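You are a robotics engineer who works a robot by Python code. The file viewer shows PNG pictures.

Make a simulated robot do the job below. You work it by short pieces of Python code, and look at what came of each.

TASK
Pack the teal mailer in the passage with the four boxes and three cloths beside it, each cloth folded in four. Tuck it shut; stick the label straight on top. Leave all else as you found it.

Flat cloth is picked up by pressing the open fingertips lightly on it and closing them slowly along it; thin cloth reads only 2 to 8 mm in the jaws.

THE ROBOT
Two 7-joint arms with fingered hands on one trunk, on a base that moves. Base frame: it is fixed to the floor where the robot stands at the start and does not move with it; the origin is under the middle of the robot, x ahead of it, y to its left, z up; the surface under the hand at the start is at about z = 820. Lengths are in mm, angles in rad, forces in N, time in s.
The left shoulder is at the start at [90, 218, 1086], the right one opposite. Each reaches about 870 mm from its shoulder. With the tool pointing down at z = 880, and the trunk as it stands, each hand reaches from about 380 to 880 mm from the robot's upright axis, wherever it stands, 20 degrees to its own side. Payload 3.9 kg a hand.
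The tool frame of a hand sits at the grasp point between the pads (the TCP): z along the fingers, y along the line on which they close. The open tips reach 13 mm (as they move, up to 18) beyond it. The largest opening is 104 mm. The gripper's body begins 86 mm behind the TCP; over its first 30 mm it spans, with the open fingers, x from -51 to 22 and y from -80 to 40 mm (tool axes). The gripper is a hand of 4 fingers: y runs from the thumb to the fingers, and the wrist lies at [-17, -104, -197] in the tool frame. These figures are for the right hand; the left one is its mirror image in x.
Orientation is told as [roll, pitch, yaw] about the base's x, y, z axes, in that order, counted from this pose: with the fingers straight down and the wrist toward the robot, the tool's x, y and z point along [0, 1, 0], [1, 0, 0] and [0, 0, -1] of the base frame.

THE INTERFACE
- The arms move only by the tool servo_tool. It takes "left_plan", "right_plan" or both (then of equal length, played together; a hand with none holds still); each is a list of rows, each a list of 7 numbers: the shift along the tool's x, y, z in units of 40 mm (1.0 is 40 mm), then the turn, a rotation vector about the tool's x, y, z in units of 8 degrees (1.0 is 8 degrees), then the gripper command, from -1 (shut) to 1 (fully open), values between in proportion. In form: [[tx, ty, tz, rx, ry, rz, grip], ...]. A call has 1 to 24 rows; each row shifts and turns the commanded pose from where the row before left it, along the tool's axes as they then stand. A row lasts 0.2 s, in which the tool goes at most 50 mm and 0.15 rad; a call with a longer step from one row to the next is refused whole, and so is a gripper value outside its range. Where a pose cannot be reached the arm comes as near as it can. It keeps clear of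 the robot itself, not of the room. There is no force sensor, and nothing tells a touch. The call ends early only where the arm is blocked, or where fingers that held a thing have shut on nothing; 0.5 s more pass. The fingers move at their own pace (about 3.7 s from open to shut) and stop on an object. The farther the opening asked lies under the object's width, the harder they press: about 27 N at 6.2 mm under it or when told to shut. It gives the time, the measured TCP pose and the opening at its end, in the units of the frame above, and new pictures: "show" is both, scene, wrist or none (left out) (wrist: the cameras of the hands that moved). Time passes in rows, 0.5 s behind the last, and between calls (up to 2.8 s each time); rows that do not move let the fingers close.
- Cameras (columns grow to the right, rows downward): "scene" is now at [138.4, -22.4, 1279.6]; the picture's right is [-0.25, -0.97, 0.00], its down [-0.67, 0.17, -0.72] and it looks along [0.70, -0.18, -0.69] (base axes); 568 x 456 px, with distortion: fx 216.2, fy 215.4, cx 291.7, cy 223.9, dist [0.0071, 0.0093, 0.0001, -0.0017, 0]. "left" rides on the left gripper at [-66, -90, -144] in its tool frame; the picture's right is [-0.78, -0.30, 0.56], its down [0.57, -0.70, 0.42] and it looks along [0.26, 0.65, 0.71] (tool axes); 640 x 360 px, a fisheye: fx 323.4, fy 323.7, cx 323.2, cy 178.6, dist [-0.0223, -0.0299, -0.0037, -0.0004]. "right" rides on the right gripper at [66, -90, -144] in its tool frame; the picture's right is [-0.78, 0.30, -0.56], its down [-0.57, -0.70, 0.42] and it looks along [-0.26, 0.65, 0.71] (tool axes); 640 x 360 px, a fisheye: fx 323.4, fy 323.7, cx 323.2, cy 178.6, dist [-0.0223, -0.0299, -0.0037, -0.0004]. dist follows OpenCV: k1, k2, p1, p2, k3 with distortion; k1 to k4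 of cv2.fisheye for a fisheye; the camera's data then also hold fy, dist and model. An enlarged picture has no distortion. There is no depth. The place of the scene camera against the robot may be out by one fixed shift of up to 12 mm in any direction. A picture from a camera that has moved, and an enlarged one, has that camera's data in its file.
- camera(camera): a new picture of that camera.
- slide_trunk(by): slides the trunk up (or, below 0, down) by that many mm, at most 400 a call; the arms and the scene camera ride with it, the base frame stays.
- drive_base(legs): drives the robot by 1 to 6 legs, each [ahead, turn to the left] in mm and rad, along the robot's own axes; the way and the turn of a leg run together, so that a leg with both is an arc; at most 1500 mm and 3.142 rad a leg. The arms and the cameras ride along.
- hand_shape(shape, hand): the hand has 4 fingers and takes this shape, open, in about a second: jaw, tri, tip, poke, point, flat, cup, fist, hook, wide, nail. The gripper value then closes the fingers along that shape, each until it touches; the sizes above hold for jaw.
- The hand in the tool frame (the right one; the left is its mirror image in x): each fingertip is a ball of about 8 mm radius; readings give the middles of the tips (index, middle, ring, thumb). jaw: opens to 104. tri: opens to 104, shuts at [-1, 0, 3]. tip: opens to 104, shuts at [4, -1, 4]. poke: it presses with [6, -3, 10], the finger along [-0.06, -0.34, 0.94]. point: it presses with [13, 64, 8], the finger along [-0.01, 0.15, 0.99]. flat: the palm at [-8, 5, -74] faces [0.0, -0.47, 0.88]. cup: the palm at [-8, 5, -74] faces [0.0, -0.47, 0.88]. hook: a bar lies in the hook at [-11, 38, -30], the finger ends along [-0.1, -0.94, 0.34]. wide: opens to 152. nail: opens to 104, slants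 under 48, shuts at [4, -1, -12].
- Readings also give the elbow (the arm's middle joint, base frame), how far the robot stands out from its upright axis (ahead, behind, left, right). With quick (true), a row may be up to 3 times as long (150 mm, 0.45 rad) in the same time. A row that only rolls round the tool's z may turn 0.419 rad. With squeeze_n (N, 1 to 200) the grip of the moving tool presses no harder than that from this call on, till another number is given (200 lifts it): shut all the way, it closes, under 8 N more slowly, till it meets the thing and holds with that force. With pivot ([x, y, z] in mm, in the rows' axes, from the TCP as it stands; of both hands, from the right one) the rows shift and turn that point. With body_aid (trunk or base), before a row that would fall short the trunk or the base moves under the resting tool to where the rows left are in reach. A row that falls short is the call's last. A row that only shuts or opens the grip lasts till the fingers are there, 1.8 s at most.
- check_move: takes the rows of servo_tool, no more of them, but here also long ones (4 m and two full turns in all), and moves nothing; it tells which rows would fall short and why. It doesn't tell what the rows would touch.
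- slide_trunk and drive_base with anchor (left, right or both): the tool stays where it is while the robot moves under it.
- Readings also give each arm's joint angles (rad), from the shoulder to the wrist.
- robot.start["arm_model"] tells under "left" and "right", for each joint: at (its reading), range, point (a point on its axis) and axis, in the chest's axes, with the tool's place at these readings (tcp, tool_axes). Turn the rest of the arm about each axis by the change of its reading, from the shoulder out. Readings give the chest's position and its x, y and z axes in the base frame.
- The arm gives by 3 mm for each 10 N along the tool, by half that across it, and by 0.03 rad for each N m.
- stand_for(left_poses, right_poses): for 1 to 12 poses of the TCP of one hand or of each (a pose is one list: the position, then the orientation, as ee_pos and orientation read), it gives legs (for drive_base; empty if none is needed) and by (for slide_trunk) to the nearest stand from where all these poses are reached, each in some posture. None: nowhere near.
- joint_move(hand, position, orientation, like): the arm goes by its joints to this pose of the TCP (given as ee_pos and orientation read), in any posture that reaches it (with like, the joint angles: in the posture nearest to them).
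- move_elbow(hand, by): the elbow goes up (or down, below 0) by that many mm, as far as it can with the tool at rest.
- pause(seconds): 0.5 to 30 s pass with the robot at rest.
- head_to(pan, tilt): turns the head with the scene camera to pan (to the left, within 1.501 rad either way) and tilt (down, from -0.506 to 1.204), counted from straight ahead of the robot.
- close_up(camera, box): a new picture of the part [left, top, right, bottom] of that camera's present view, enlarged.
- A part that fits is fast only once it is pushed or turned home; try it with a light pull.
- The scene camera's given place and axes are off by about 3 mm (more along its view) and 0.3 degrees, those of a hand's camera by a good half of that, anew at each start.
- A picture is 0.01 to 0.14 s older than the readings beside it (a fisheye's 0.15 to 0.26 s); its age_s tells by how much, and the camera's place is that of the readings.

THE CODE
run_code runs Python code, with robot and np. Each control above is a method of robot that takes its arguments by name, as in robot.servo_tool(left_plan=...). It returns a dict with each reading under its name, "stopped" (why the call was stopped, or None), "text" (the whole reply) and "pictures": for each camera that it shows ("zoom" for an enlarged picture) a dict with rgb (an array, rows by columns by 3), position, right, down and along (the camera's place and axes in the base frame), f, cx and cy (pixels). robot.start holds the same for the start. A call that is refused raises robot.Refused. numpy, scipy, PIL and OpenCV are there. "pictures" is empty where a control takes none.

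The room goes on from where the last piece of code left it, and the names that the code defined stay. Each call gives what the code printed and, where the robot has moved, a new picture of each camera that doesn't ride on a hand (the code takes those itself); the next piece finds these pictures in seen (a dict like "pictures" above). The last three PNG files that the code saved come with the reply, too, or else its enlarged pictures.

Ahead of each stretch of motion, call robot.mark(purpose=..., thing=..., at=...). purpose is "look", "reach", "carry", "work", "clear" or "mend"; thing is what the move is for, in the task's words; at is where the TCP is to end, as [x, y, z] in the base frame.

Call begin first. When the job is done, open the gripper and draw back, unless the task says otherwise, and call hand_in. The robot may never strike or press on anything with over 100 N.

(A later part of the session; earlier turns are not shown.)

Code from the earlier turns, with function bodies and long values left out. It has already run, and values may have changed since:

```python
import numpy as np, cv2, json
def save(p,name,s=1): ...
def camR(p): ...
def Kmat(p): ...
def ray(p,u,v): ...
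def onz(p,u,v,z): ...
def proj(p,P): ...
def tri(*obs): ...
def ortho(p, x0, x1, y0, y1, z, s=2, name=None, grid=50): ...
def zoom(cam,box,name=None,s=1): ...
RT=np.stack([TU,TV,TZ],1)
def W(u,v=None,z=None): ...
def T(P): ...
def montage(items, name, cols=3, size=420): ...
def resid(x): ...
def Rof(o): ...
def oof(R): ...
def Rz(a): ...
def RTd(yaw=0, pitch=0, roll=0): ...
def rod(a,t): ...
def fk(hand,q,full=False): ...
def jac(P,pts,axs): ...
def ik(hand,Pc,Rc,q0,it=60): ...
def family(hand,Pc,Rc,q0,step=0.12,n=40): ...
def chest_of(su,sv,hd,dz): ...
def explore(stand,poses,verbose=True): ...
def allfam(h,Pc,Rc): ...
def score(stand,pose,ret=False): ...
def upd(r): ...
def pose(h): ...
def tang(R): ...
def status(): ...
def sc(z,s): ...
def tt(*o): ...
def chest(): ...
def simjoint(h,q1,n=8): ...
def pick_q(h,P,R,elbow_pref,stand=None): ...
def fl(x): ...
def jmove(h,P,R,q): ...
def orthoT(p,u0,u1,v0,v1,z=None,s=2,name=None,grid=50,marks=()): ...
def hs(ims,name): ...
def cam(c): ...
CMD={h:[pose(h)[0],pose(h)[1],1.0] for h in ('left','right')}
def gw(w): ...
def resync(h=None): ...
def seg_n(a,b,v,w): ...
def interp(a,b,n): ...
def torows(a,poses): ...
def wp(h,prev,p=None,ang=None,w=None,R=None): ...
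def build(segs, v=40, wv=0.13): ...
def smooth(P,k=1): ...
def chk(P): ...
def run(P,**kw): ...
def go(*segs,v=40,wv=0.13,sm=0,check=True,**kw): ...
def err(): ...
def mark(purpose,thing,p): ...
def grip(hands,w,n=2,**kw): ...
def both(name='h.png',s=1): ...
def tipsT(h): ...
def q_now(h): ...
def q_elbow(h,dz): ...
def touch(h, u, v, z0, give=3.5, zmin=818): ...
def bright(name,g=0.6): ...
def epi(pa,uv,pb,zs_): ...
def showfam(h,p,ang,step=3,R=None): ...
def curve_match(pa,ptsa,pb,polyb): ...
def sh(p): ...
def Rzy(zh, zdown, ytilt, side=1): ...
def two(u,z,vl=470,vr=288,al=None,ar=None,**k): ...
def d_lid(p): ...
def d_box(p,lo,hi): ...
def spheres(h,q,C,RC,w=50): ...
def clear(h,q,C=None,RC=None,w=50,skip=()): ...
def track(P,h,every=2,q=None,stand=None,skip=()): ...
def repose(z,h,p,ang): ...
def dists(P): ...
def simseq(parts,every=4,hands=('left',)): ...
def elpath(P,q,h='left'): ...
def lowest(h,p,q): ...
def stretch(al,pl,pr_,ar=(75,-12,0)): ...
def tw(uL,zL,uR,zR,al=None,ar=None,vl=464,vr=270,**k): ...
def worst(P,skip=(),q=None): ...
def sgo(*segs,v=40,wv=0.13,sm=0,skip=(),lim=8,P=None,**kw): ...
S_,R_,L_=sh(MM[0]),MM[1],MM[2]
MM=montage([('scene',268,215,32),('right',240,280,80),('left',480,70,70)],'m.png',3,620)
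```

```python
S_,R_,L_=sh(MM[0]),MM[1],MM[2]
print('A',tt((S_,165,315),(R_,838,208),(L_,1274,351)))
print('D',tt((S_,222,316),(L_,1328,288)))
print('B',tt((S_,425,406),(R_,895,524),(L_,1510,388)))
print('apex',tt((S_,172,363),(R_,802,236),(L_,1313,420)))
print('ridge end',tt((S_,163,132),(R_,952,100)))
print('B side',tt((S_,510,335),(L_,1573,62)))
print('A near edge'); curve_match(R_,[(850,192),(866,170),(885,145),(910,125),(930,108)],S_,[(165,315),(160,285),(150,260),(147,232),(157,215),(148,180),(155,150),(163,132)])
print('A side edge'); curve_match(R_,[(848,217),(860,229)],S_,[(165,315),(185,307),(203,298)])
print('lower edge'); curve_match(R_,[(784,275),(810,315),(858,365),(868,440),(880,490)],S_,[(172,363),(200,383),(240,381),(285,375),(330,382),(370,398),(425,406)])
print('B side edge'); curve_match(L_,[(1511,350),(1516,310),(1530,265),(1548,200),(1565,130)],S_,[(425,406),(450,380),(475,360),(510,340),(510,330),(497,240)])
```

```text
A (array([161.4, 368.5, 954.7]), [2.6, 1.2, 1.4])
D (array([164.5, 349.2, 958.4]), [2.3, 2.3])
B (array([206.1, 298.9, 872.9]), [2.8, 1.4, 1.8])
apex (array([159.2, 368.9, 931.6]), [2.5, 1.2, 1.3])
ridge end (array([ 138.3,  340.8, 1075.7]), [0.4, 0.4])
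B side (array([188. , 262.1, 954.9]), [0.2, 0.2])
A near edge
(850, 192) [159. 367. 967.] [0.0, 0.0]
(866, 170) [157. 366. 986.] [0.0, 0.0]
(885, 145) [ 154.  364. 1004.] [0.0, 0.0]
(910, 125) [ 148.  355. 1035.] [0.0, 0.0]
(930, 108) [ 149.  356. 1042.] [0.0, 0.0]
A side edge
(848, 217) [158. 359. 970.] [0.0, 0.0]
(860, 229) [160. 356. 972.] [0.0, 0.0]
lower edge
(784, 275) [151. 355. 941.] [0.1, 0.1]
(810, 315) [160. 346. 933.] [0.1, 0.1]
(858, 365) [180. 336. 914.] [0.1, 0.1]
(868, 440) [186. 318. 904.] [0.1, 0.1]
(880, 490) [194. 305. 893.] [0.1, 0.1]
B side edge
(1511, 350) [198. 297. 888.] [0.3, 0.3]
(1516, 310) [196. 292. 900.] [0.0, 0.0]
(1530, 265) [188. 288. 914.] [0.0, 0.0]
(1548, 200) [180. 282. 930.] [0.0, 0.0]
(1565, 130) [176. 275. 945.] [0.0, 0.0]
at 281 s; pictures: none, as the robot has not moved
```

```python
Gp=np.array([195.,301,949])
for (zh,zd,yt) in [(-65,0,0),(-65,10,10),(-55,0,0),(-70,5,20),(-50,5,10)]:
    Rg=Rzy(zh,zd,yt); pre=Gp-60*Rg[:,2]
    P=build([dict(left=dict(p=tuple(pre),R=RT@Rg,w=28)),dict(left=dict(p=tuple(Gp)))]); print((zh,zd,yt),pre.round(0)); track(P,'left',5)
```

```text
(-65, 0, 0) [170. 355. 949.]
l 0  tcp [ 73 473 934] wr [ -91  507 1082] el [-427  414 1042] m 0.27 j 4 q4 2.2 (37, 'barrel', 'wallL')
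l 5  tcp [113 424 940] wr [ -57  529 1040] el [-390  414 1029] m 0.43 j 4 q4 2.1 (17, 'barrel', 'wallL')
l 10  tcp [153 375 947] wr [-23 511 965] el [-348  383 1012] m 0.61 j 2 q4 1.8 (43, 'barrel', 'wallL')
l 14  tcp [195 301 949] wr [ 17 435 932] el [-315  342 1005] m 0.45 j 2 q4 1.7 (47, 'barrel', 'table')
worst (17, 'barrel', 'wallL', 5)
(-65, 10, 10) [170. 355. 959.]
l 0  tcp [ 73 472 935] wr [ -89  503 1085] el [-423  411 1039] m 0.27 j 4 q4 2.2 (40, 'barrel', 'wallL')
l 5  tcp [117 419 946] wr [ -48  515 1062] el [-375  394 1019] m 0.39 j 4 q4 2.1 (30, 'barrel', 'wallL')
l 10  tcp [161 365 957] wr [ -14  494 1008] el [-336  353 1007] m 0.5 j 2 q4 2.0 (55, 'barrel', 'wallL')
l 13  tcp [195 301 949] wr [ 17 431 985] el [-315  317 1005] m 0.37 j 2 q4 1.9 (87, 'palm', 'table')
worst (30, 'barrel', 'wallL', 4)
(-55, 0, 0) [161. 350. 949.]
l 0  tcp [ 72 472 934] wr [ -94  504 1081] el [-429  410 1041] m 0.27 j 4 q4 2.2 (39, 'barrel', 'wallL')
l 5  tcp [109 421 940] wr [ -73  512 1034] el [-403  392 1026] m 0.39 j 4 q4 2.1 (34, 'barrel', 'wallL')
l 10  tcp [146 371 947] wr [-49 478 962] el [-374  352 1012] m 0.55 j 2 q4 1.9 (75, 'barrel', 'wallL')
l 14  tcp [195 301 949] wr [ -3 402 932] el [-336  313 1006] m 0.38 j 2 q4 1.8 (47, 'barrel', 'table')
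worst (31, 'barrel', 'wallL', 3)
(-70, 5, 20) [175. 357. 954.]
l 0  tcp [ 73 473 935] wr [ -87  504 1087] el [-422  413 1039] m 0.27 j 4 q4 2.2 (39, 'barrel', 'wallL')
l 5  tcp [115 425 943] wr [ -39  525 1069] el [-365  404 1020] m 0.41 j 4 q4 2.1 (20, 'barrel', 'wallL')
l 10  tcp [158 376 951] wr [  -2  518 1017] el [-322  372 1008] m 0.55 j 2 q4 1.9 (31, 'barrel', 'wallL')
l 14  tcp [195 301 949] wr [ 31 448 986] el [-299  327 1005] m 0.38 j 2 q4 1.8 (77, 'palm', 'table')
worst (19, 'barrel', 'wallL', 6)
(-50, 5, 10) [157. 347. 954.]
l 0  tcp [ 72 472 935] wr [ -93  501 1082] el [-427  405 1039] m 0.26 j 4 q4 2.3 (42, 'barrel', 'wallL')
l 5  tcp [107 420 943] wr [ -74  496 1048] el [-398  363 1020] m 0.34 j 4 q4 2.2 (49, 'barrel', 'wallL')
l 10  tcp [142 368 951] wr [-58 456 995] el [-373  301 1012] m 0.38 j 2 q4 2.1 (93, 'barrel', 'wallL')
l 14  tcp [195 301 949] wr [-12 383 968] el [-334  252 1016] m 0.18 j 2 q4 1.9 (80, 'palm', 'table')
worst (41, 'barrel', 'wallL', 1)
at 281 s; pictures: none, as the robot has not moved
```

```python
Gp=np.array([195.,301,959]); Rg=Rzy(-60,0,6); pre=Gp-68*Rg[:,2]+np.array([0,0,-8])
mark('mend','green cloth corner',tuple(Gp))
sgo(dict(left=dict(p=(105,425,940),R=RT@Rzy(-35,38,25) if False else None),right=dict(p=(190,335,1150)),n=1) if False else dict(left=dict(p=tuple(pre),R=RT@Rg,w=30),right=dict(p=(190,335,1150))),sm=0)
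status(); err()
both('h.png'); MM=montage([('scene',268,208,34),('right',240,280,80),('left',400,190,90)],'m.png',3,620)
```

```text
clear {'left': (23, 'barrel', 'wallL', 4), 'right': (118, 'finger', 'lid', 0)}
t 284.4 stopped None
left T [160.1 361.6 950.7] ypr [ 30.4   5.7 -89.8] grip 28.8 jaw elbow [-361.  377. 1013.] q [-0.21  0.22 -0.05  1.85  1.59 -0.66  0.26]
right T [ 190.1  337.4 1149.4] ypr [ 60.  -10.    0.1] grip 0.0 tri elbow [  76.  -86. 1147.] q [ 0.88  0.42 -0.74  1.98  0.65 -1.38  0.52]
base [-316.   91.] 16.9 chest z 1295.8 out [600.0, 240.0, 340.0, 360.0]
left meas-cmd [-0.9  1.7 -0.3] rot [ 0.32 -0.12  0.35] w 28.8 tips [[-9.4, 22.1, 5.0], [10.7, 23.0, 4.0], [30.8, 23.4, 0.0], [0.2, -23.3, 2.5]]
right meas-cmd [ 0.1  2.4 -0.6] rot [0.03 0.11 0.02] w 0.0 tips [[6.8, 2.0, 3.8], [-10.6, 1.7, 2.7], [-29.9, -4.1, -64.4], [-1.5, -10.2, 3.1]]
at 285 s; pictures: scene, h.png, m.png
```

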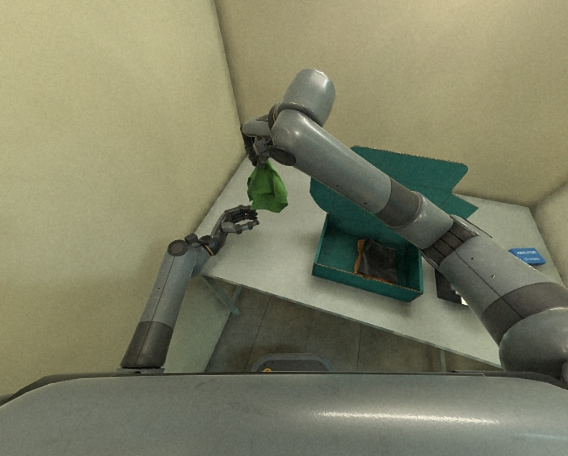

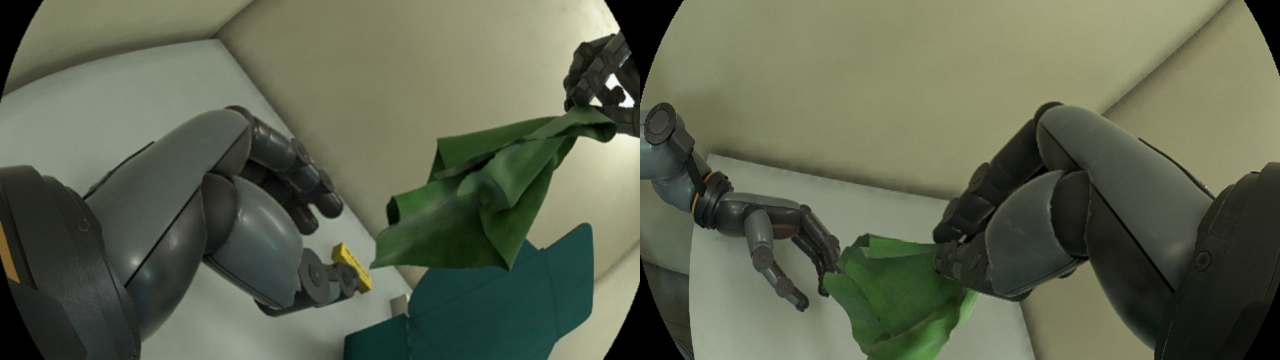

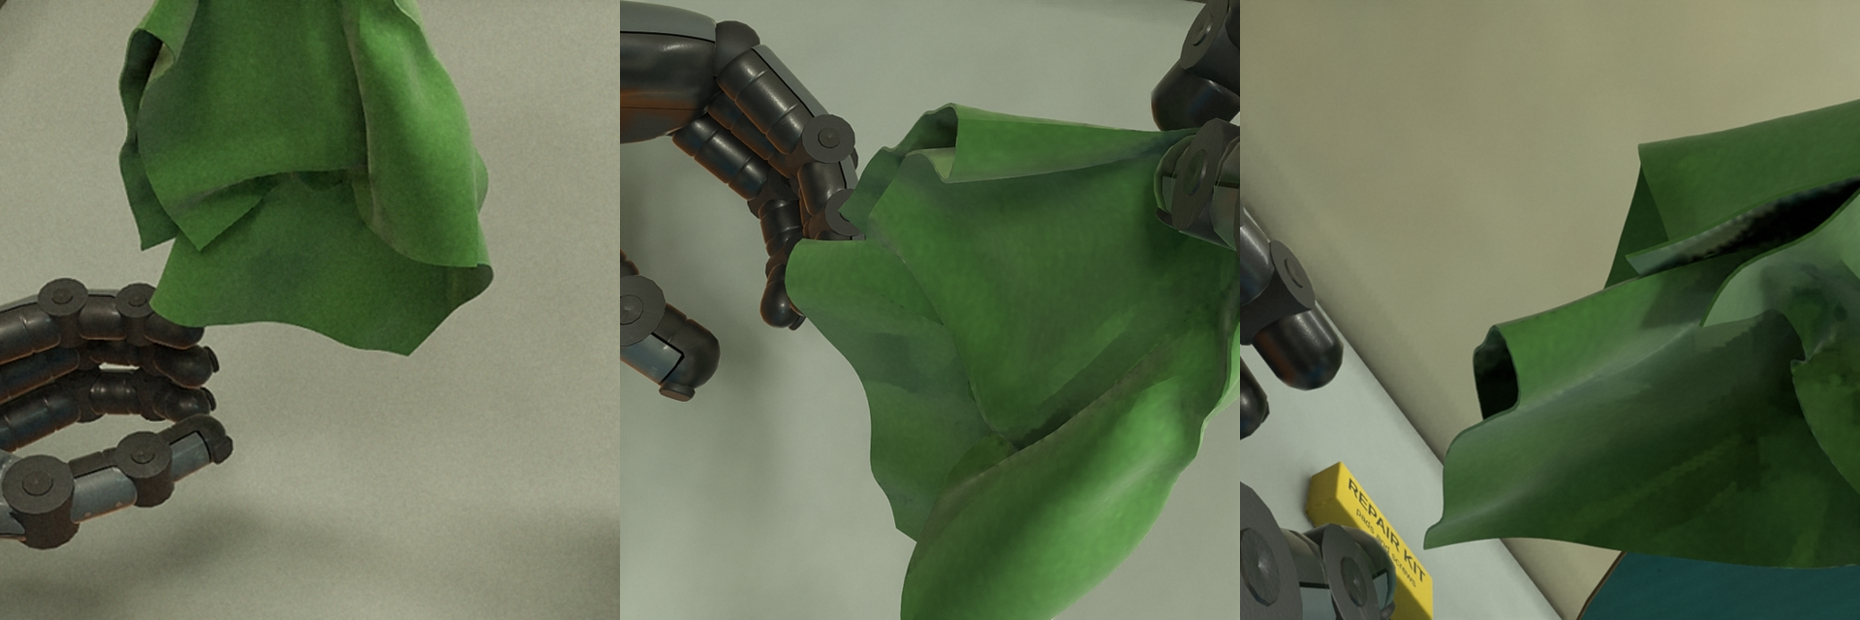

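```python
S_,R_,L_=sh(MM[0]),MM[1],MM[2]
Bp,r_=tt((S_,409,356),(R_,896,527),(L_,1424,549)); print('B',Bp,r_)
ap,r_=tt((S_,153,305),(R_,800,240),(L_,1493,326)); print('apex',ap,r_)
curve_match(L_,[(1518,380),(1510,412),(1470,428),(1445,460),(1443,520)],R_,[(800,240),(786,275),(810,315),(858,368),(869,440),(880,492),(896,527)])
print('side'); curve_match(L_,[(1460,541),(1510,537),(1570,548),(1640,558)],S_,[(409,356),(435,332),(460,308),(490,285),(493,265)])
def gmask(p):
    im=np.asarray(p['rgb']).astype(float); return (im[...,1]>1.25*im[...,2])&(im[...,1]>1.25*im[...,0])
pics=[sh(cam('scene')),cam('left'),cam('right')]
g=np.mgrid[170:280:3,260:400:3,925:985:3].reshape(3,-1).T.astype(float); ok=np.ones(len(g),bool)
for p in pics:
    uv=proj(p,W(g)); m=cv2.dilate(gmask(p).astype(np.uint8),np.ones((2,2)))>0
    x=np.clip(uv[:,0].round().astype(int),0,m.shape[1]-1); y=np.clip(uv[:,1].round().astype(int),0,m.shape[0]-1); ok&=m[y,x]
G=g[ok]; Rl=RT.T@pose('left')[1]
for z0 in range(925,985,6):
    s=G[np.abs(G[:,2]-z0)<1]
    if len(s): t=(s-Bp)@Rl; print(z0,len(s),'u',s[:,0].min(),s[:,0].max(),'v',s[:,1].min(),s[:,1].max(),'tool y',t[:,1].min().round(),t[:,1].max().round(),'tool z',t[:,2].min().round(),t[:,2].max().round())
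```

```text
B [204.7 299.6 941.4] [2.0, 0.6, 1.5]
apex [158.6 368.7 997.5] [2.1, 1.1, 1.2]
(1518, 380) [156. 359. 995.] [0.0, 0.0]
(1510, 412) [168. 346. 988.] [0.0, 0.0]
(1470, 428) [181. 338. 976.] [0.0, 0.0]
(1445, 460) [186. 331. 965.] [0.0, 0.0]
(1443, 520) [195. 311. 953.] [0.0, 0.0]
side
(1460, 541) [202. 298. 950.] [0.0, 0.0]
(1510, 537) [204. 291. 960.] [0.0, 0.0]
(1570, 548) [198. 286. 972.] [0.0, 0.0]
(1640, 558) [192. 280. 986.] [0.0, 0.0]
925 2 u 215.0 218.0 v 395.0 395.0 tool y 58.0 61.0 tool z -77.0 -76.0
943 18 u 206.0 254.0 v 281.0 299.0 tool y 1.0 36.0 tool z 1.0 37.0
949 72 u 203.0 254.0 v 281.0 302.0 tool y -3.0 37.0 tool z -3.0 36.0
955 129 u 194.0 254.0 v 278.0 314.0 tool y -6.0 36.0 tool z -18.0 36.0
961 191 u 191.0 278.0 v 278.0 323.0 tool y -9.0 59.0 tool z -27.0 40.0
967 275 u 188.0 278.0 v 275.0 332.0 tool y -11.0 60.0 tool z -36.0 40.0
973 354 u 185.0 278.0 v 275.0 335.0 tool y -14.0 61.0 tool z -41.0 38.0
979 435 u 179.0 278.0 v 272.0 338.0 tool y -18.0 59.0 tool z -46.0 38.0
at 285 s; pictures: none, as the robot has not moved
```

```python
Rl=RT.T@pose('left')[1]
tg=Bp+Rl@np.array([0,-22,-12.])+np.array([0,0,18.]); mid=tg-42*Rl[:,2]+np.array([0,0,-6.]); print(tg.round(1),mid.round(1))
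mark('mend','green cloth corner',tuple(tg))
sgo(dict(left=dict(p=tuple(mid)),n=2),dict(left=dict(p=tuple(tg)),n=4)); status(); err()
MM=montage([('scene',268,208,24),('right',220,300,60),('left',370,220,70)],'m.png',3,620)
```

```text
[179.8 298.9 961.6] [158.5 335.1 955.8]
clear {'left': (63, 'barrel', 'table', 0)}
t 286.2 stopped None
left T [179.5 301.1 961.3] ypr [ 30.3   5.6 -89.8] grip 28.8 jaw elbow [-357.  373. 1012.] q [-0.19  0.22 -0.24  1.9   1.43 -0.48  0.4 ]
right T [ 190.4  337.3 1149.4] ypr [ 60.  -10.    0.1] grip 0.0 tri elbow [  76.  -86. 1147.] q [ 0.88  0.42 -0.74  1.98  0.65 -1.38  0.52]
base [-316.   91.] 16.9 chest z 1295.8 out [600.0, 240.0, 340.0, 360.0]
left meas-cmd [-0.2  2.2 -0.3] rot [ 0.38 -0.22  0.3 ] w 28.8 tips [[-9.4, 22.1, 5.0], [10.7, 23.0, 4.0], [30.8, 23.4, 0.0], [0.2, -23.3, 2.5]]
right meas-cmd [ 0.4  2.3 -0.6] rot [0.03 0.11 0.02] w 0.0 tips [[6.8, 2.0, 3.8], [-10.6, 1.7, 2.7], [-29.9, -4.1, -64.4], [-1.5, -10.2, 3.1]]
at 287 s; pictures: scene, m.png
```

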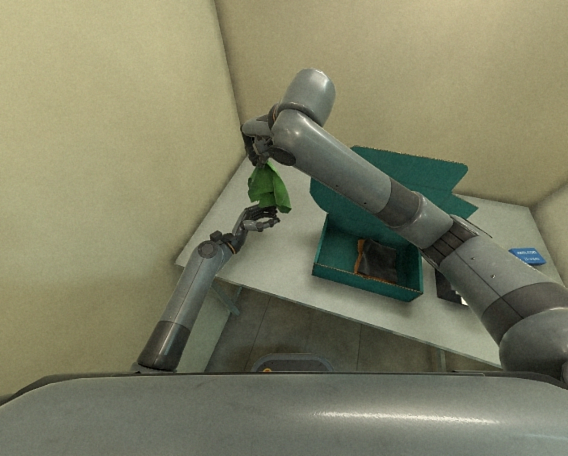

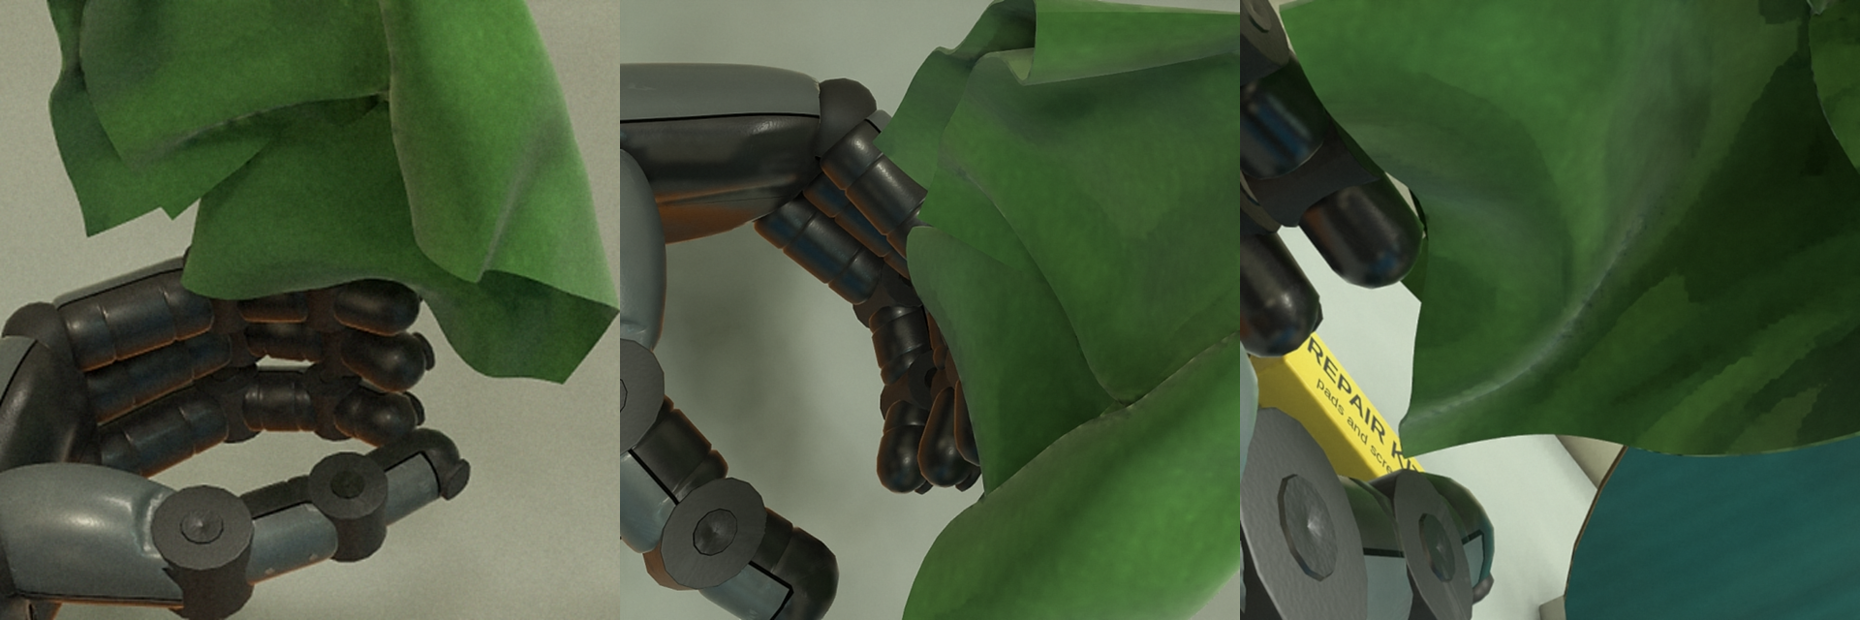

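```python
S_,R_,L_=sh(MM[0]),MM[1],MM[2]
Pl,Rw=pose('left'); tl=lambda X:(Rw.T@(W(*X)-Pl)).round(0)
b=tt((S_,566,384),(L_,1400,455)); print('B',b,tl(b[0]))
b2=tt((S_,475,376),(L_,1408,405)); print(b2,tl(b2[0]))
print('edge'); curve_match(L_,[(1408,405),(1415,350),(1422,300),(1427,240)],S_,[(566,384),(475,376),(450,340),(425,295),(400,280),(340,285)])
print('side'); curve_match(L_,[(1450,446),(1510,437),(1570,436),(1640,446)],S_,[(566,384),(590,350),(620,312)])
MM=montage([('scene',280,208,16),('left',350,235,40)],'m.png',2,700)
```

```text
B (array([207.9, 270.8, 945.7]), [0.8, 0.8]) [14. 11. 41.]
(array([192.4, 288.4, 960.8]), [1.1, 1.1]) [-0.  5. 17.]
edge
(1408, 405) [197. 284. 957.] [0.1, 0.1]
(1415, 350) [195. 293. 965.] [0.1, 0.1]
(1422, 300) [198. 298. 970.] [0.0, 0.0]
(1427, 240) [203. 304. 974.] [0.0, 0.0]
side
(1450, 446) [206. 269. 954.] [0.0, 0.0]
(1510, 437) [206. 265. 963.] [0.0, 0.0]
(1570, 436) [204. 261. 972.] [0.0, 0.0]
(1640, 446) [198. 258. 982.] [0.0, 0.0]
at 287 s; pictures: m.png
```

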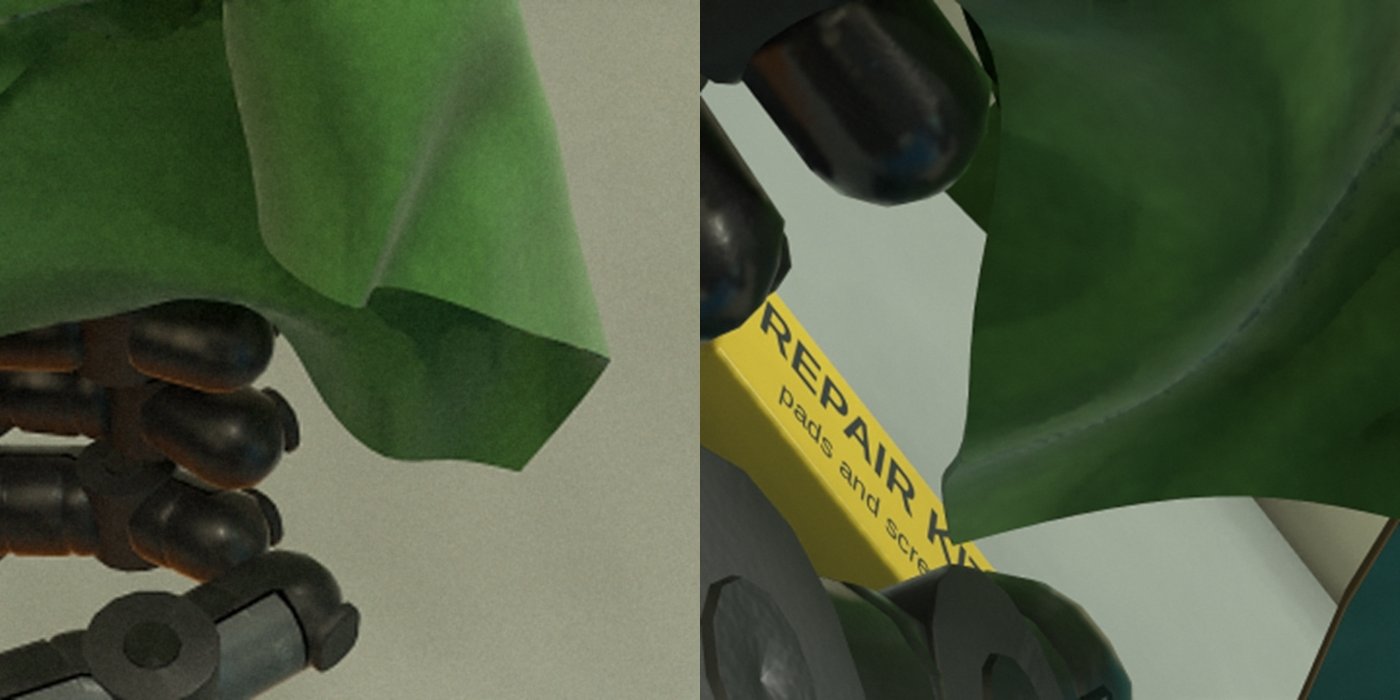

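```python
L_=MM[1]
for uv in [(945,190),(987,235)]:
    print(uv,[ (z_,tl(T(onz(L_,*uv,z_))).tolist()) for z_ in (945,955,965,975)])
for X in [(197,284,957),(195,293,965),(198,298,970),(203,304,974),(206,265,963),(204,261,972)]: print(X,tl(X))
```

```text
(945, 190) [(945, [11.0, 54.0, 62.0]), (955, [2.0, 38.0, 39.0]), (965, [-6.0, 22.0, 17.0]), (975, [-14.0, 7.0, -6.0])]
(987, 235) [(945, [11.0, 51.0, 68.0]), (955, [3.0, 36.0, 45.0]), (965, [-6.0, 20.0, 22.0]), (975, [-14.0, 5.0, -1.0])]
(197, 284, 957) [ 4.  7. 24.]
(195, 293, 965) [-5.  9. 15.]
(198, 298, 970) [-10.  13.  12.]
(203, 304, 974) [-15.  20.   9.]
(206, 265, 963) [-2.  4. 45.]
(204, 261, 972) [-11.  -0.  47.]
at 287 s; pictures: none, as the robot has not moved
```

```python
Rl=RT.T@pose('left')[1]
tg2=tg+Rl@np.array([10,6,6.]); print(tg2.round(1))
sgo(dict(left=dict(p=tuple(tg2)),n=2),dict(left={},n=1)); status(); err()
MM=montage([('scene',276,210,18),('right',235,310,50),('left',350,235,45)],'m.png',3,620)
```

```text
[187.1 296.3 951.1]
clear {'left': (61, 'barrel', 'table', 1)}
t 287.5 stopped None
left T [186.1 298.6 950.4] ypr [ 30.3   5.6 -89.8] grip 28.8 jaw elbow [-348.  371. 1011.] q [-0.17  0.2  -0.23  1.84  1.47 -0.48  0.34]
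right T [ 189.1  337.3 1150. ] ypr [ 60.  -10.    0.1] grip 0.0 tri elbow [  76.  -86. 1147.] q [ 0.88  0.42 -0.74  1.98  0.65 -1.38  0.52]
base [-316.   91.] 16.9 chest z 1295.8 out [600.0, 240.0, 340.0, 360.0]
left meas-cmd [-1.   2.3 -0.7] rot [ 0.38 -0.22  0.3 ] w 28.8 tips [[-9.4, 22.1, 5.0], [10.7, 23.0, 4.0], [30.8, 23.4, 0.0], [0.2, -23.3, 2.5]]
right meas-cmd [-0.9  2.3  0. ] rot [0.03 0.11 0.02] w 0.0 tips [[6.8, 2.0, 3.8], [-10.6, 1.7, 2.7], [-29.9, -4.1, -64.4], [-1.5, -10.2, 3.1]]
at 288 s; pictures: scene, m.png
```

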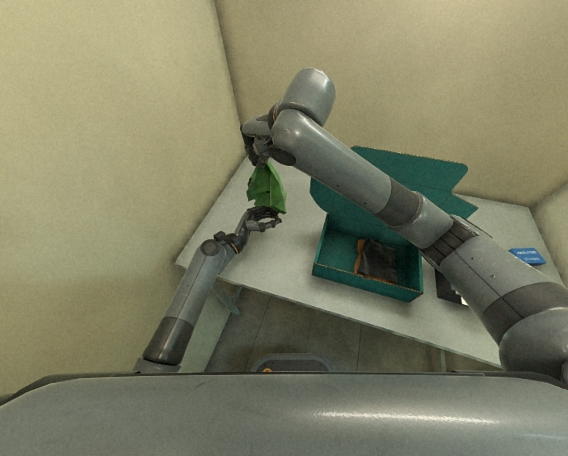

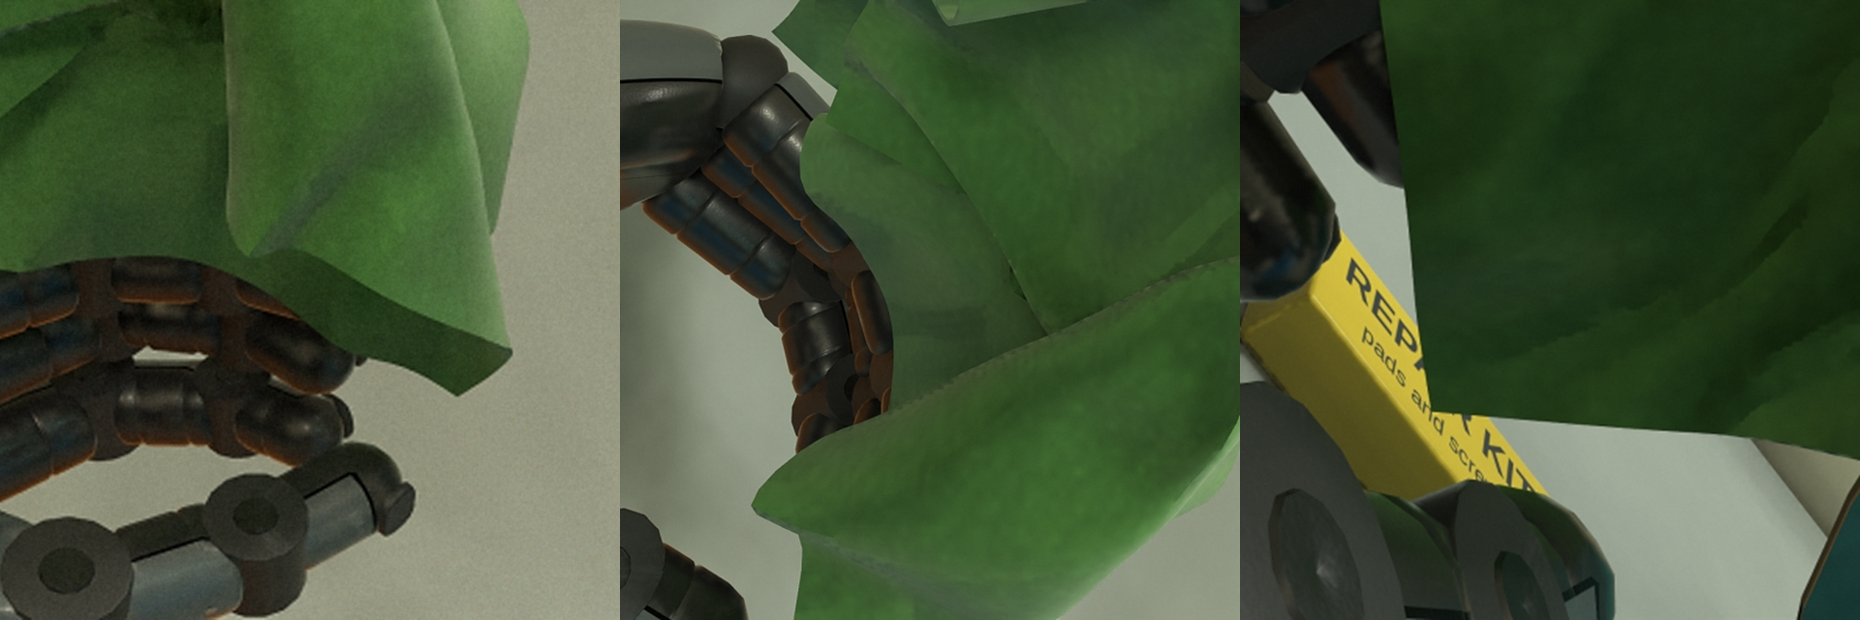

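```python
S_,R_,L_=sh(MM[0]),MM[1],MM[2]
Pl,Rw=pose('left'); tl=lambda X:(Rw.T@(W(*X)-Pl)).round(0)
b=tt((S_,458,396),(L_,1431,411)); print('B',b,tl(b[0]))
def cm(pa,ptsa,pb,polyb):
    polyb=np.array(polyb,float); dense=np.vstack([np.linspace(polyb[i],polyb[i+1],30) for i in range(len(polyb)-1)]); out=[]
    for uv in ptsa:
        best=min(((tri((pa,*uv),(pb,*q))) for q in dense),key=lambda r:r[1][0]); out.append(T(best[0])); print(uv,T(best[0]).round(0),'tool',tl(T(best[0])),best[1][0])
    return np.array(out)
print('edge'); cm(L_,[(1422,340),(1412,260),(1403,185),(1393,100),(1382,10)],S_,[(458,396),(420,372),(365,355),(320,330),(270,297),(220,268),(170,257)])
print('side'); cm(L_,[(1500,417),(1600,425),(1700,432),(1800,443)],S_,[(458,396),(485,374),(511,353)]);
```

```text
B (array([204.6, 280.8, 940.6]), [0.3, 0.3]) [ 9.  8. 25.]
edge
(1422, 340) [205. 287. 944.] tool [ 5. 12. 19.] 0.1
(1412, 260) [202. 297. 950.] tool [-1. 13.  9.] 0.0
(1403, 185) [201. 304. 955.] tool [-6. 16.  3.] 0.0
(1393, 100) [202. 312. 959.] tool [-11.  19.  -4.] 0.1
(1382, 10) [202. 320. 964.] tool [-15.  23. -10.] 0.1
side
(1500, 417) [201. 279. 947.] tool [ 3.  3. 25.] 0.0
(1600, 425) [198. 275. 956.] tool [-5. -2. 27.] 0.0
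(1700, 432) [197. 270. 964.] tool [-13.  -6.  29.] 0.0
(1800, 443) [194. 267. 972.] tool [-21. -12.  31.] 0.0
at 288 s; pictures: none, as the robot has not moved
```

```python
Rl=RT.T@pose('left')[1]
tg3=tg2+Rl@np.array([-9,3,12.]); print(tg3.round(1))
sgo(dict(left=dict(p=tuple(tg3),R=RT@Rzy(-60,-11,6),w=20),n=3))
grip('left',0,n=3,squeeze_n=11); status(); err()
MM=montage([('scene',276,210,20),('right',235,310,50),('left',355,235,60)],'m.png',3,620)
```

```text
[196.5 287.8 959.7]
clear {'left': (32, 'barrel', 'table', 2)}
t 291.1 stopped None
left T [195.7 290.1 958.7] ypr [  29.3    5.8 -100.5] grip 0.0 jaw elbow [-331.  363. 1008.] q [-0.12  0.15 -0.18  1.71  1.87 -0.54  0.04]
right T [ 189.3  337.4 1150. ] ypr [ 60.  -10.    0.1] grip 0.0 tri elbow [  76.  -86. 1147.] q [ 0.88  0.42 -0.74  1.98  0.65 -1.38  0.52]
base [-316.   91.] 16.9 chest z 1296.0 out [600.0, 240.0, 320.0, 360.0]
left meas-cmd [-0.8  2.3 -1. ] rot [0.54 0.18 0.38] w 0.0 tips [[-7.1, 5.7, 4.2], [10.7, 2.5, 4.6], [29.0, 0.5, 0.2], [2.0, -7.2, 4.6]]
right meas-cmd [-0.7  2.4  0. ] rot [0.03 0.11 0.02] w 0.0 tips [[6.8, 2.0, 3.8], [-10.6, 1.7, 2.7], [-29.9, -4.1, -64.4], [-1.5, -10.2, 3.1]]
at 292 s; pictures: scene, m.png
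```

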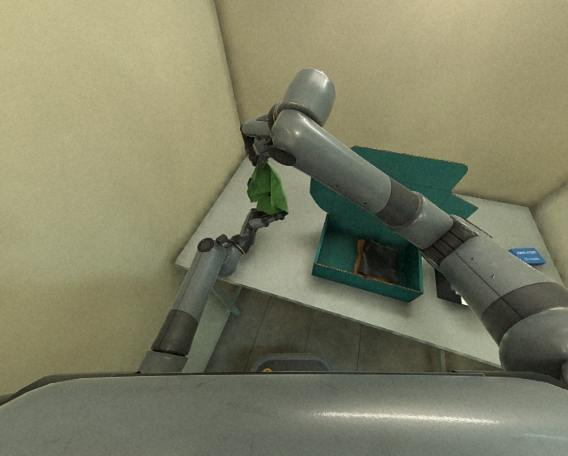

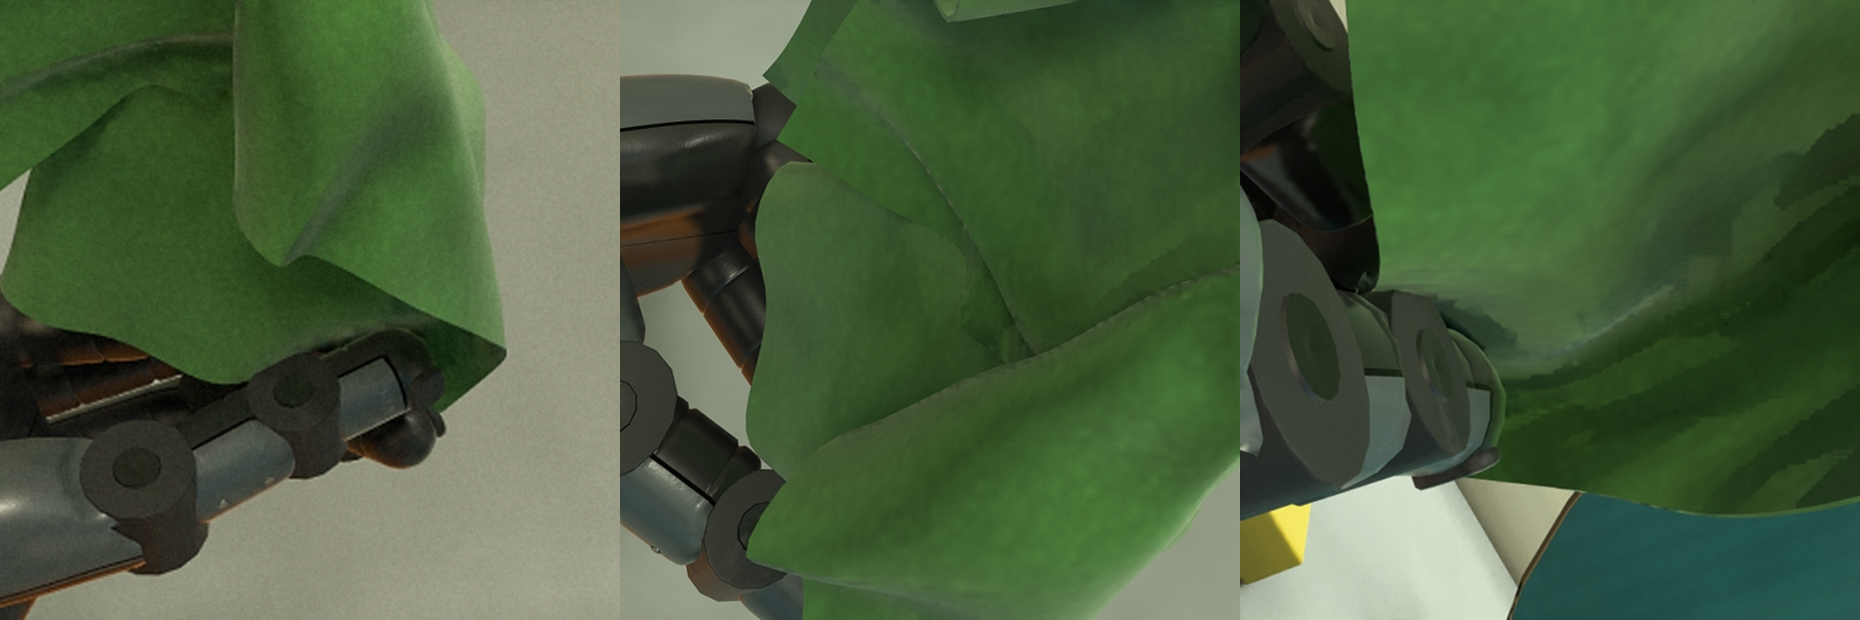

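```python
def path2(pl,Rl_end,pr_,Rr_end,n,sm=3):
    P={}
    for h,pts,Re in (('left',pl,Rl_end),('right',pr_,Rr_end)):
        if pts is None: continue
        X=np.array([T(CMD[h][0])]+[np.array(p,float) for p in pts]); s=np.r_[0,np.cumsum(np.linalg.norm(np.diff(X,axis=0),axis=1))]
        ss=np.linspace(0,s[-1],n+1)[1:]; Y=np.stack([np.interp(ss,s,X[:,k]) for k in range(3)],1)
        Ri=interp(CMD[h],[W(*X[-1]),CMD[h][1] if Re is None else Re,CMD[h][2]],n)
        P[h]=[[W(*y),r_[1],r_[2]] for y,r_ in zip(Y,Ri)]
    return smooth(P,sm)
for al in [(22,-28,15),(30,-35,0),(30,-40,-15),(35,-30,-30)]:
    P=path2([(175,380,985),(170,420,1050),(170,430,1125)],RTd(*al),[(205,285,1110),(205,262,1060)],RTd(60,-15,0),18)
    E,_=elpath(P,q_now('left')); print(al,E[:,1].round(0).astype(int),worst(P))
print(dists(P))
```

```text
(22, -28, 15) [390 423 435 418 407 400 396 394 393 396 401 407 414 422 430 437 444 451] {'left': (53, 'barrel', 'table', 0), 'right': (50, 'finger', 'lid', 17)}
(30, -35, 0) [385 412 428 412 396 384 374 365 358 353 351 350 351 353 356 360 365 371] {'left': (50, 'barrel', 'table', 0), 'right': (50, 'finger', 'lid', 17)}
(30, -40, -15) [379 397 417 426 416 402 390 379 368 359 352 347 342 337 334 332 332 333] {'left': (47, 'barrel', 'table', 0), 'right': (50, 'finger', 'lid', 17)}
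(35, -30, -30) [378 396 414 430 433 426 416 407 398 392 388 386 384 383 383 385 388 393] {'left': (46, 'barrel', 'table', 0), 'right': (50, 'finger', 'lid', 17)}
[185. 175. 168. 162. 159. 157. 156. 154. 151. 149. 149. 149. 151. 154.
 158. 164. 173. 184.]
at 292 s; pictures: none, as the robot has not moved
```

```python
P=path2([(175,380,985),(175,420,1050),(180,425,1125)],RTd(22,-28,18),[(205,285,1110),(205,268,1050)],RTd(55,-18,0),18)
mark('mend','green cloth',(180,425,1125))
sgo(P=P); status(); err()
z=zoom('scene',[190,140,330,280],'z.png',1.5); both('h.png')
```

```text
clear {'left': (54, 'barrel', 'table', 0), 'right': (52, 'finger', 'lid', 17)}
t 296.6 stopped None
left T [ 179.1  425.1 1124.9] ypr [ 22.3 -28.2  18.2] grip 0.0 jaw elbow [-221.  440. 1041.] q [ 0.31  0.36 -0.58  2.14 -0.53 -1.56  0.66]
right T [ 204.6  270.  1050.4] ypr [ 54.8 -17.8  -0.1] grip 0.0 tri elbow [   5. -174. 1083.] q [ 0.48  0.57 -0.77  2.11  0.36 -1.07  0.51]
base [-316.   91.] 16.9 chest z 1295.5 out [600.0, 240.0, 380.0, 420.0]
left meas-cmd [-0.9  0.1 -0.1] rot [ 0.25 -0.1   0.4 ] w 0.0 tips [[-7.1, 5.7, 4.2], [10.7, 2.5, 4.6], [29.0, 0.5, 0.2], [3.5, -8.3, 4.8]]
right meas-cmd [-0.4  2.   0.4] rot [-0.26  0.05 -0.25] w 0.0 tips [[6.8, 2.0, 3.8], [-10.6, 1.7, 2.7], [-29.9, -4.1, -64.4], [-0.3, -9.8, 3.3]]
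at 297 s; pictures: scene, z.png, h.png
```

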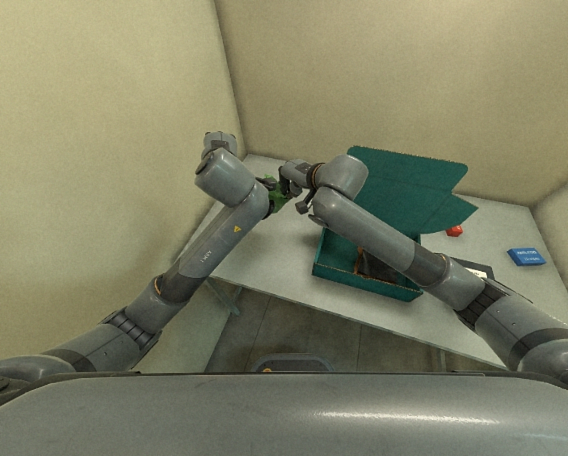

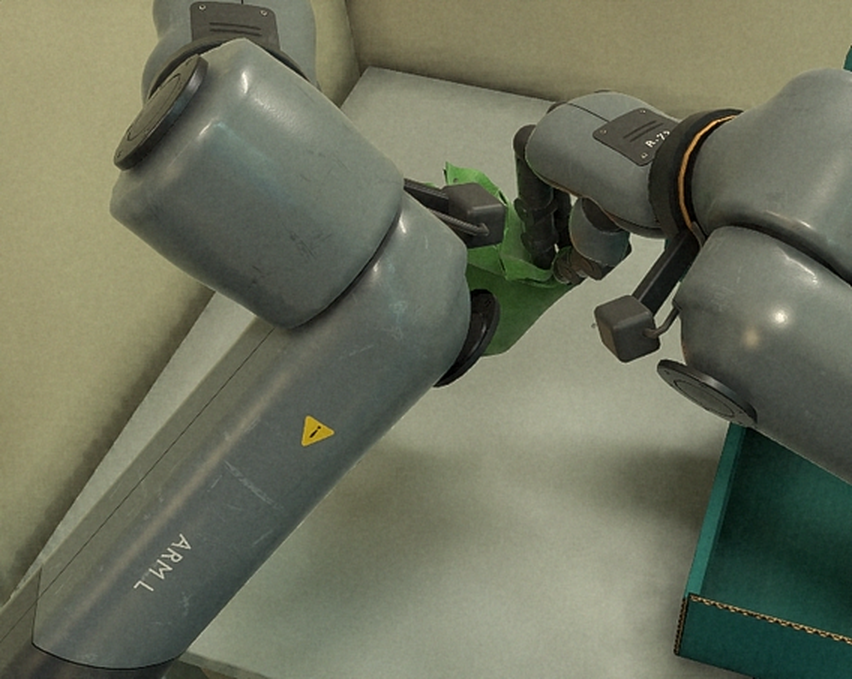

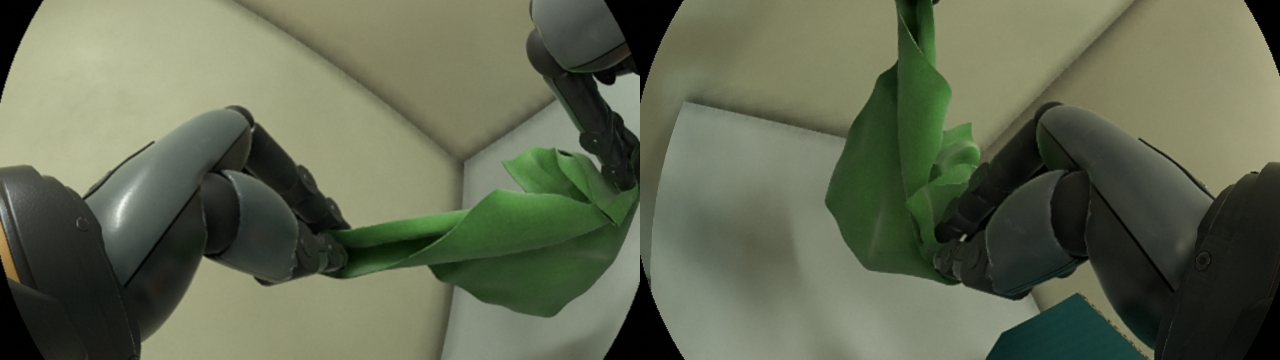

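```python
mark('mend','green cloth',(150,235,1050))
grip('right',34,n=2)
sgo(dict(right=dict(p=(150,235,1050),ang=(55,-25,0)),n=3),dict(right={},n=3)); status(); err()
z=zoom('scene',[190,140,330,280],'z.png',1.5); both('h.png')
```

```text
clear {'right': (61, 'finger', 'lid', 0)}
t 300.2 stopped None
left T [ 179.1  426.8 1125.2] ypr [ 22.2 -28.2  18.4] grip 0.0 jaw elbow [-221.  440. 1041.] q [ 0.31  0.36 -0.58  2.14 -0.53 -1.56  0.65]
right T [ 149.7  237.  1050.9] ypr [ 55.3 -24.5  -0.2] grip 33.6 tri elbow [ -56. -222. 1064.] q [ 0.22  0.65 -0.77  2.34  0.16 -0.96  0.53]
base [-316.   91.] 16.9 chest z 1295.6 out [600.0, 240.0, 380.0, 450.0]
left meas-cmd [-0.9  1.8  0.2] rot [ 0.39 -0.05  0.37] w 0.0 tips [[-7.1, 5.7, 4.2], [10.7, 2.5, 4.6], [29.0, 0.5, 0.2], [3.0, -6.6, 3.3]]
right meas-cmd [-0.3  2.   0.9] rot [-0.48  0.14  0.23] w 33.6 tips [[8.9, 24.8, 3.6], [-10.8, 25.2, 3.3], [-30.2, -7.0, -53.7], [-0.4, -26.5, 2.5]]
at 302 s; pictures: scene, z.png, h.png
```

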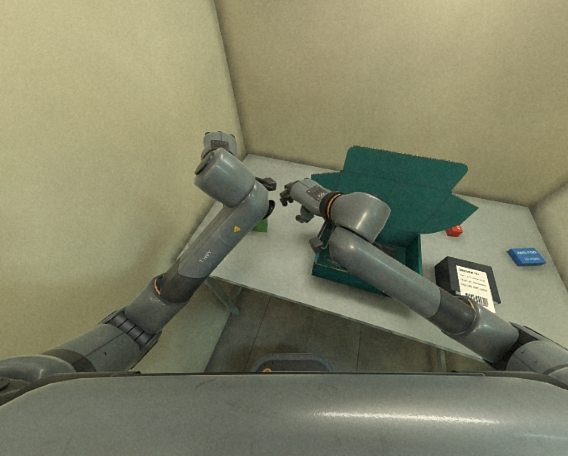

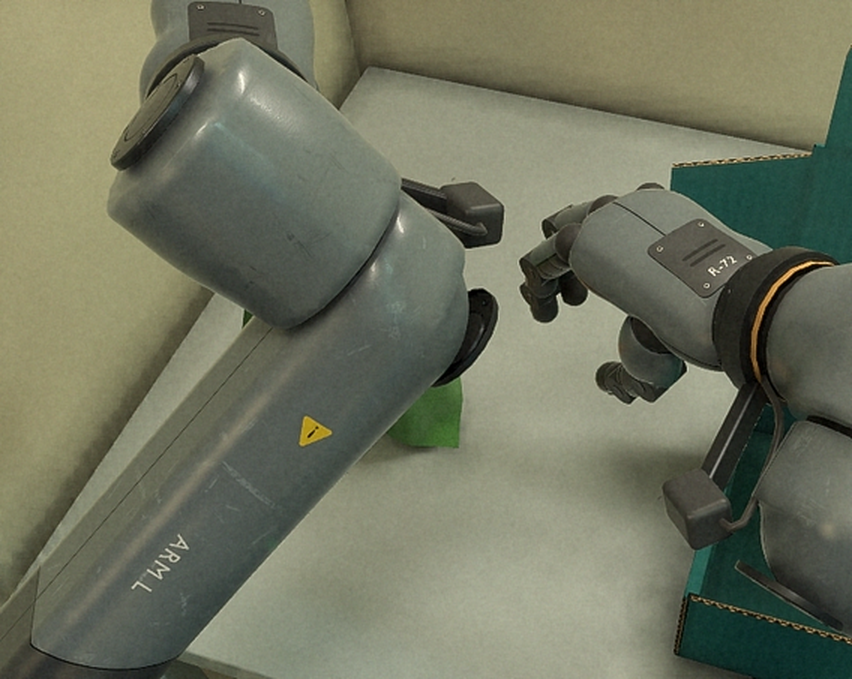

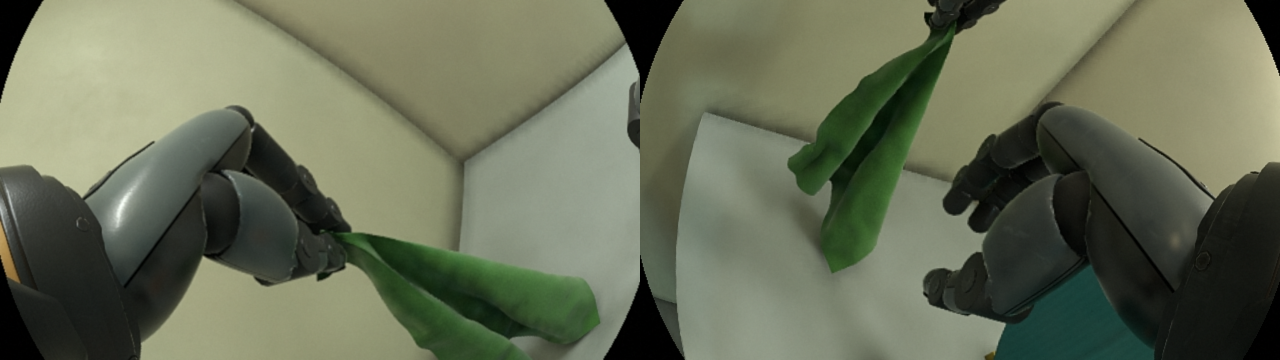

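```python
MM=montage([('right',225,140,135),('left',510,270,110),('scene',258,222,20)],'m.png',3,660)
MM2=montage([('right',175,175,45),('right',205,235,50),('left',565,315,45)],'m2.png',3,600)
```

```text
at 303 s; pictures: m.png, m2.png
```

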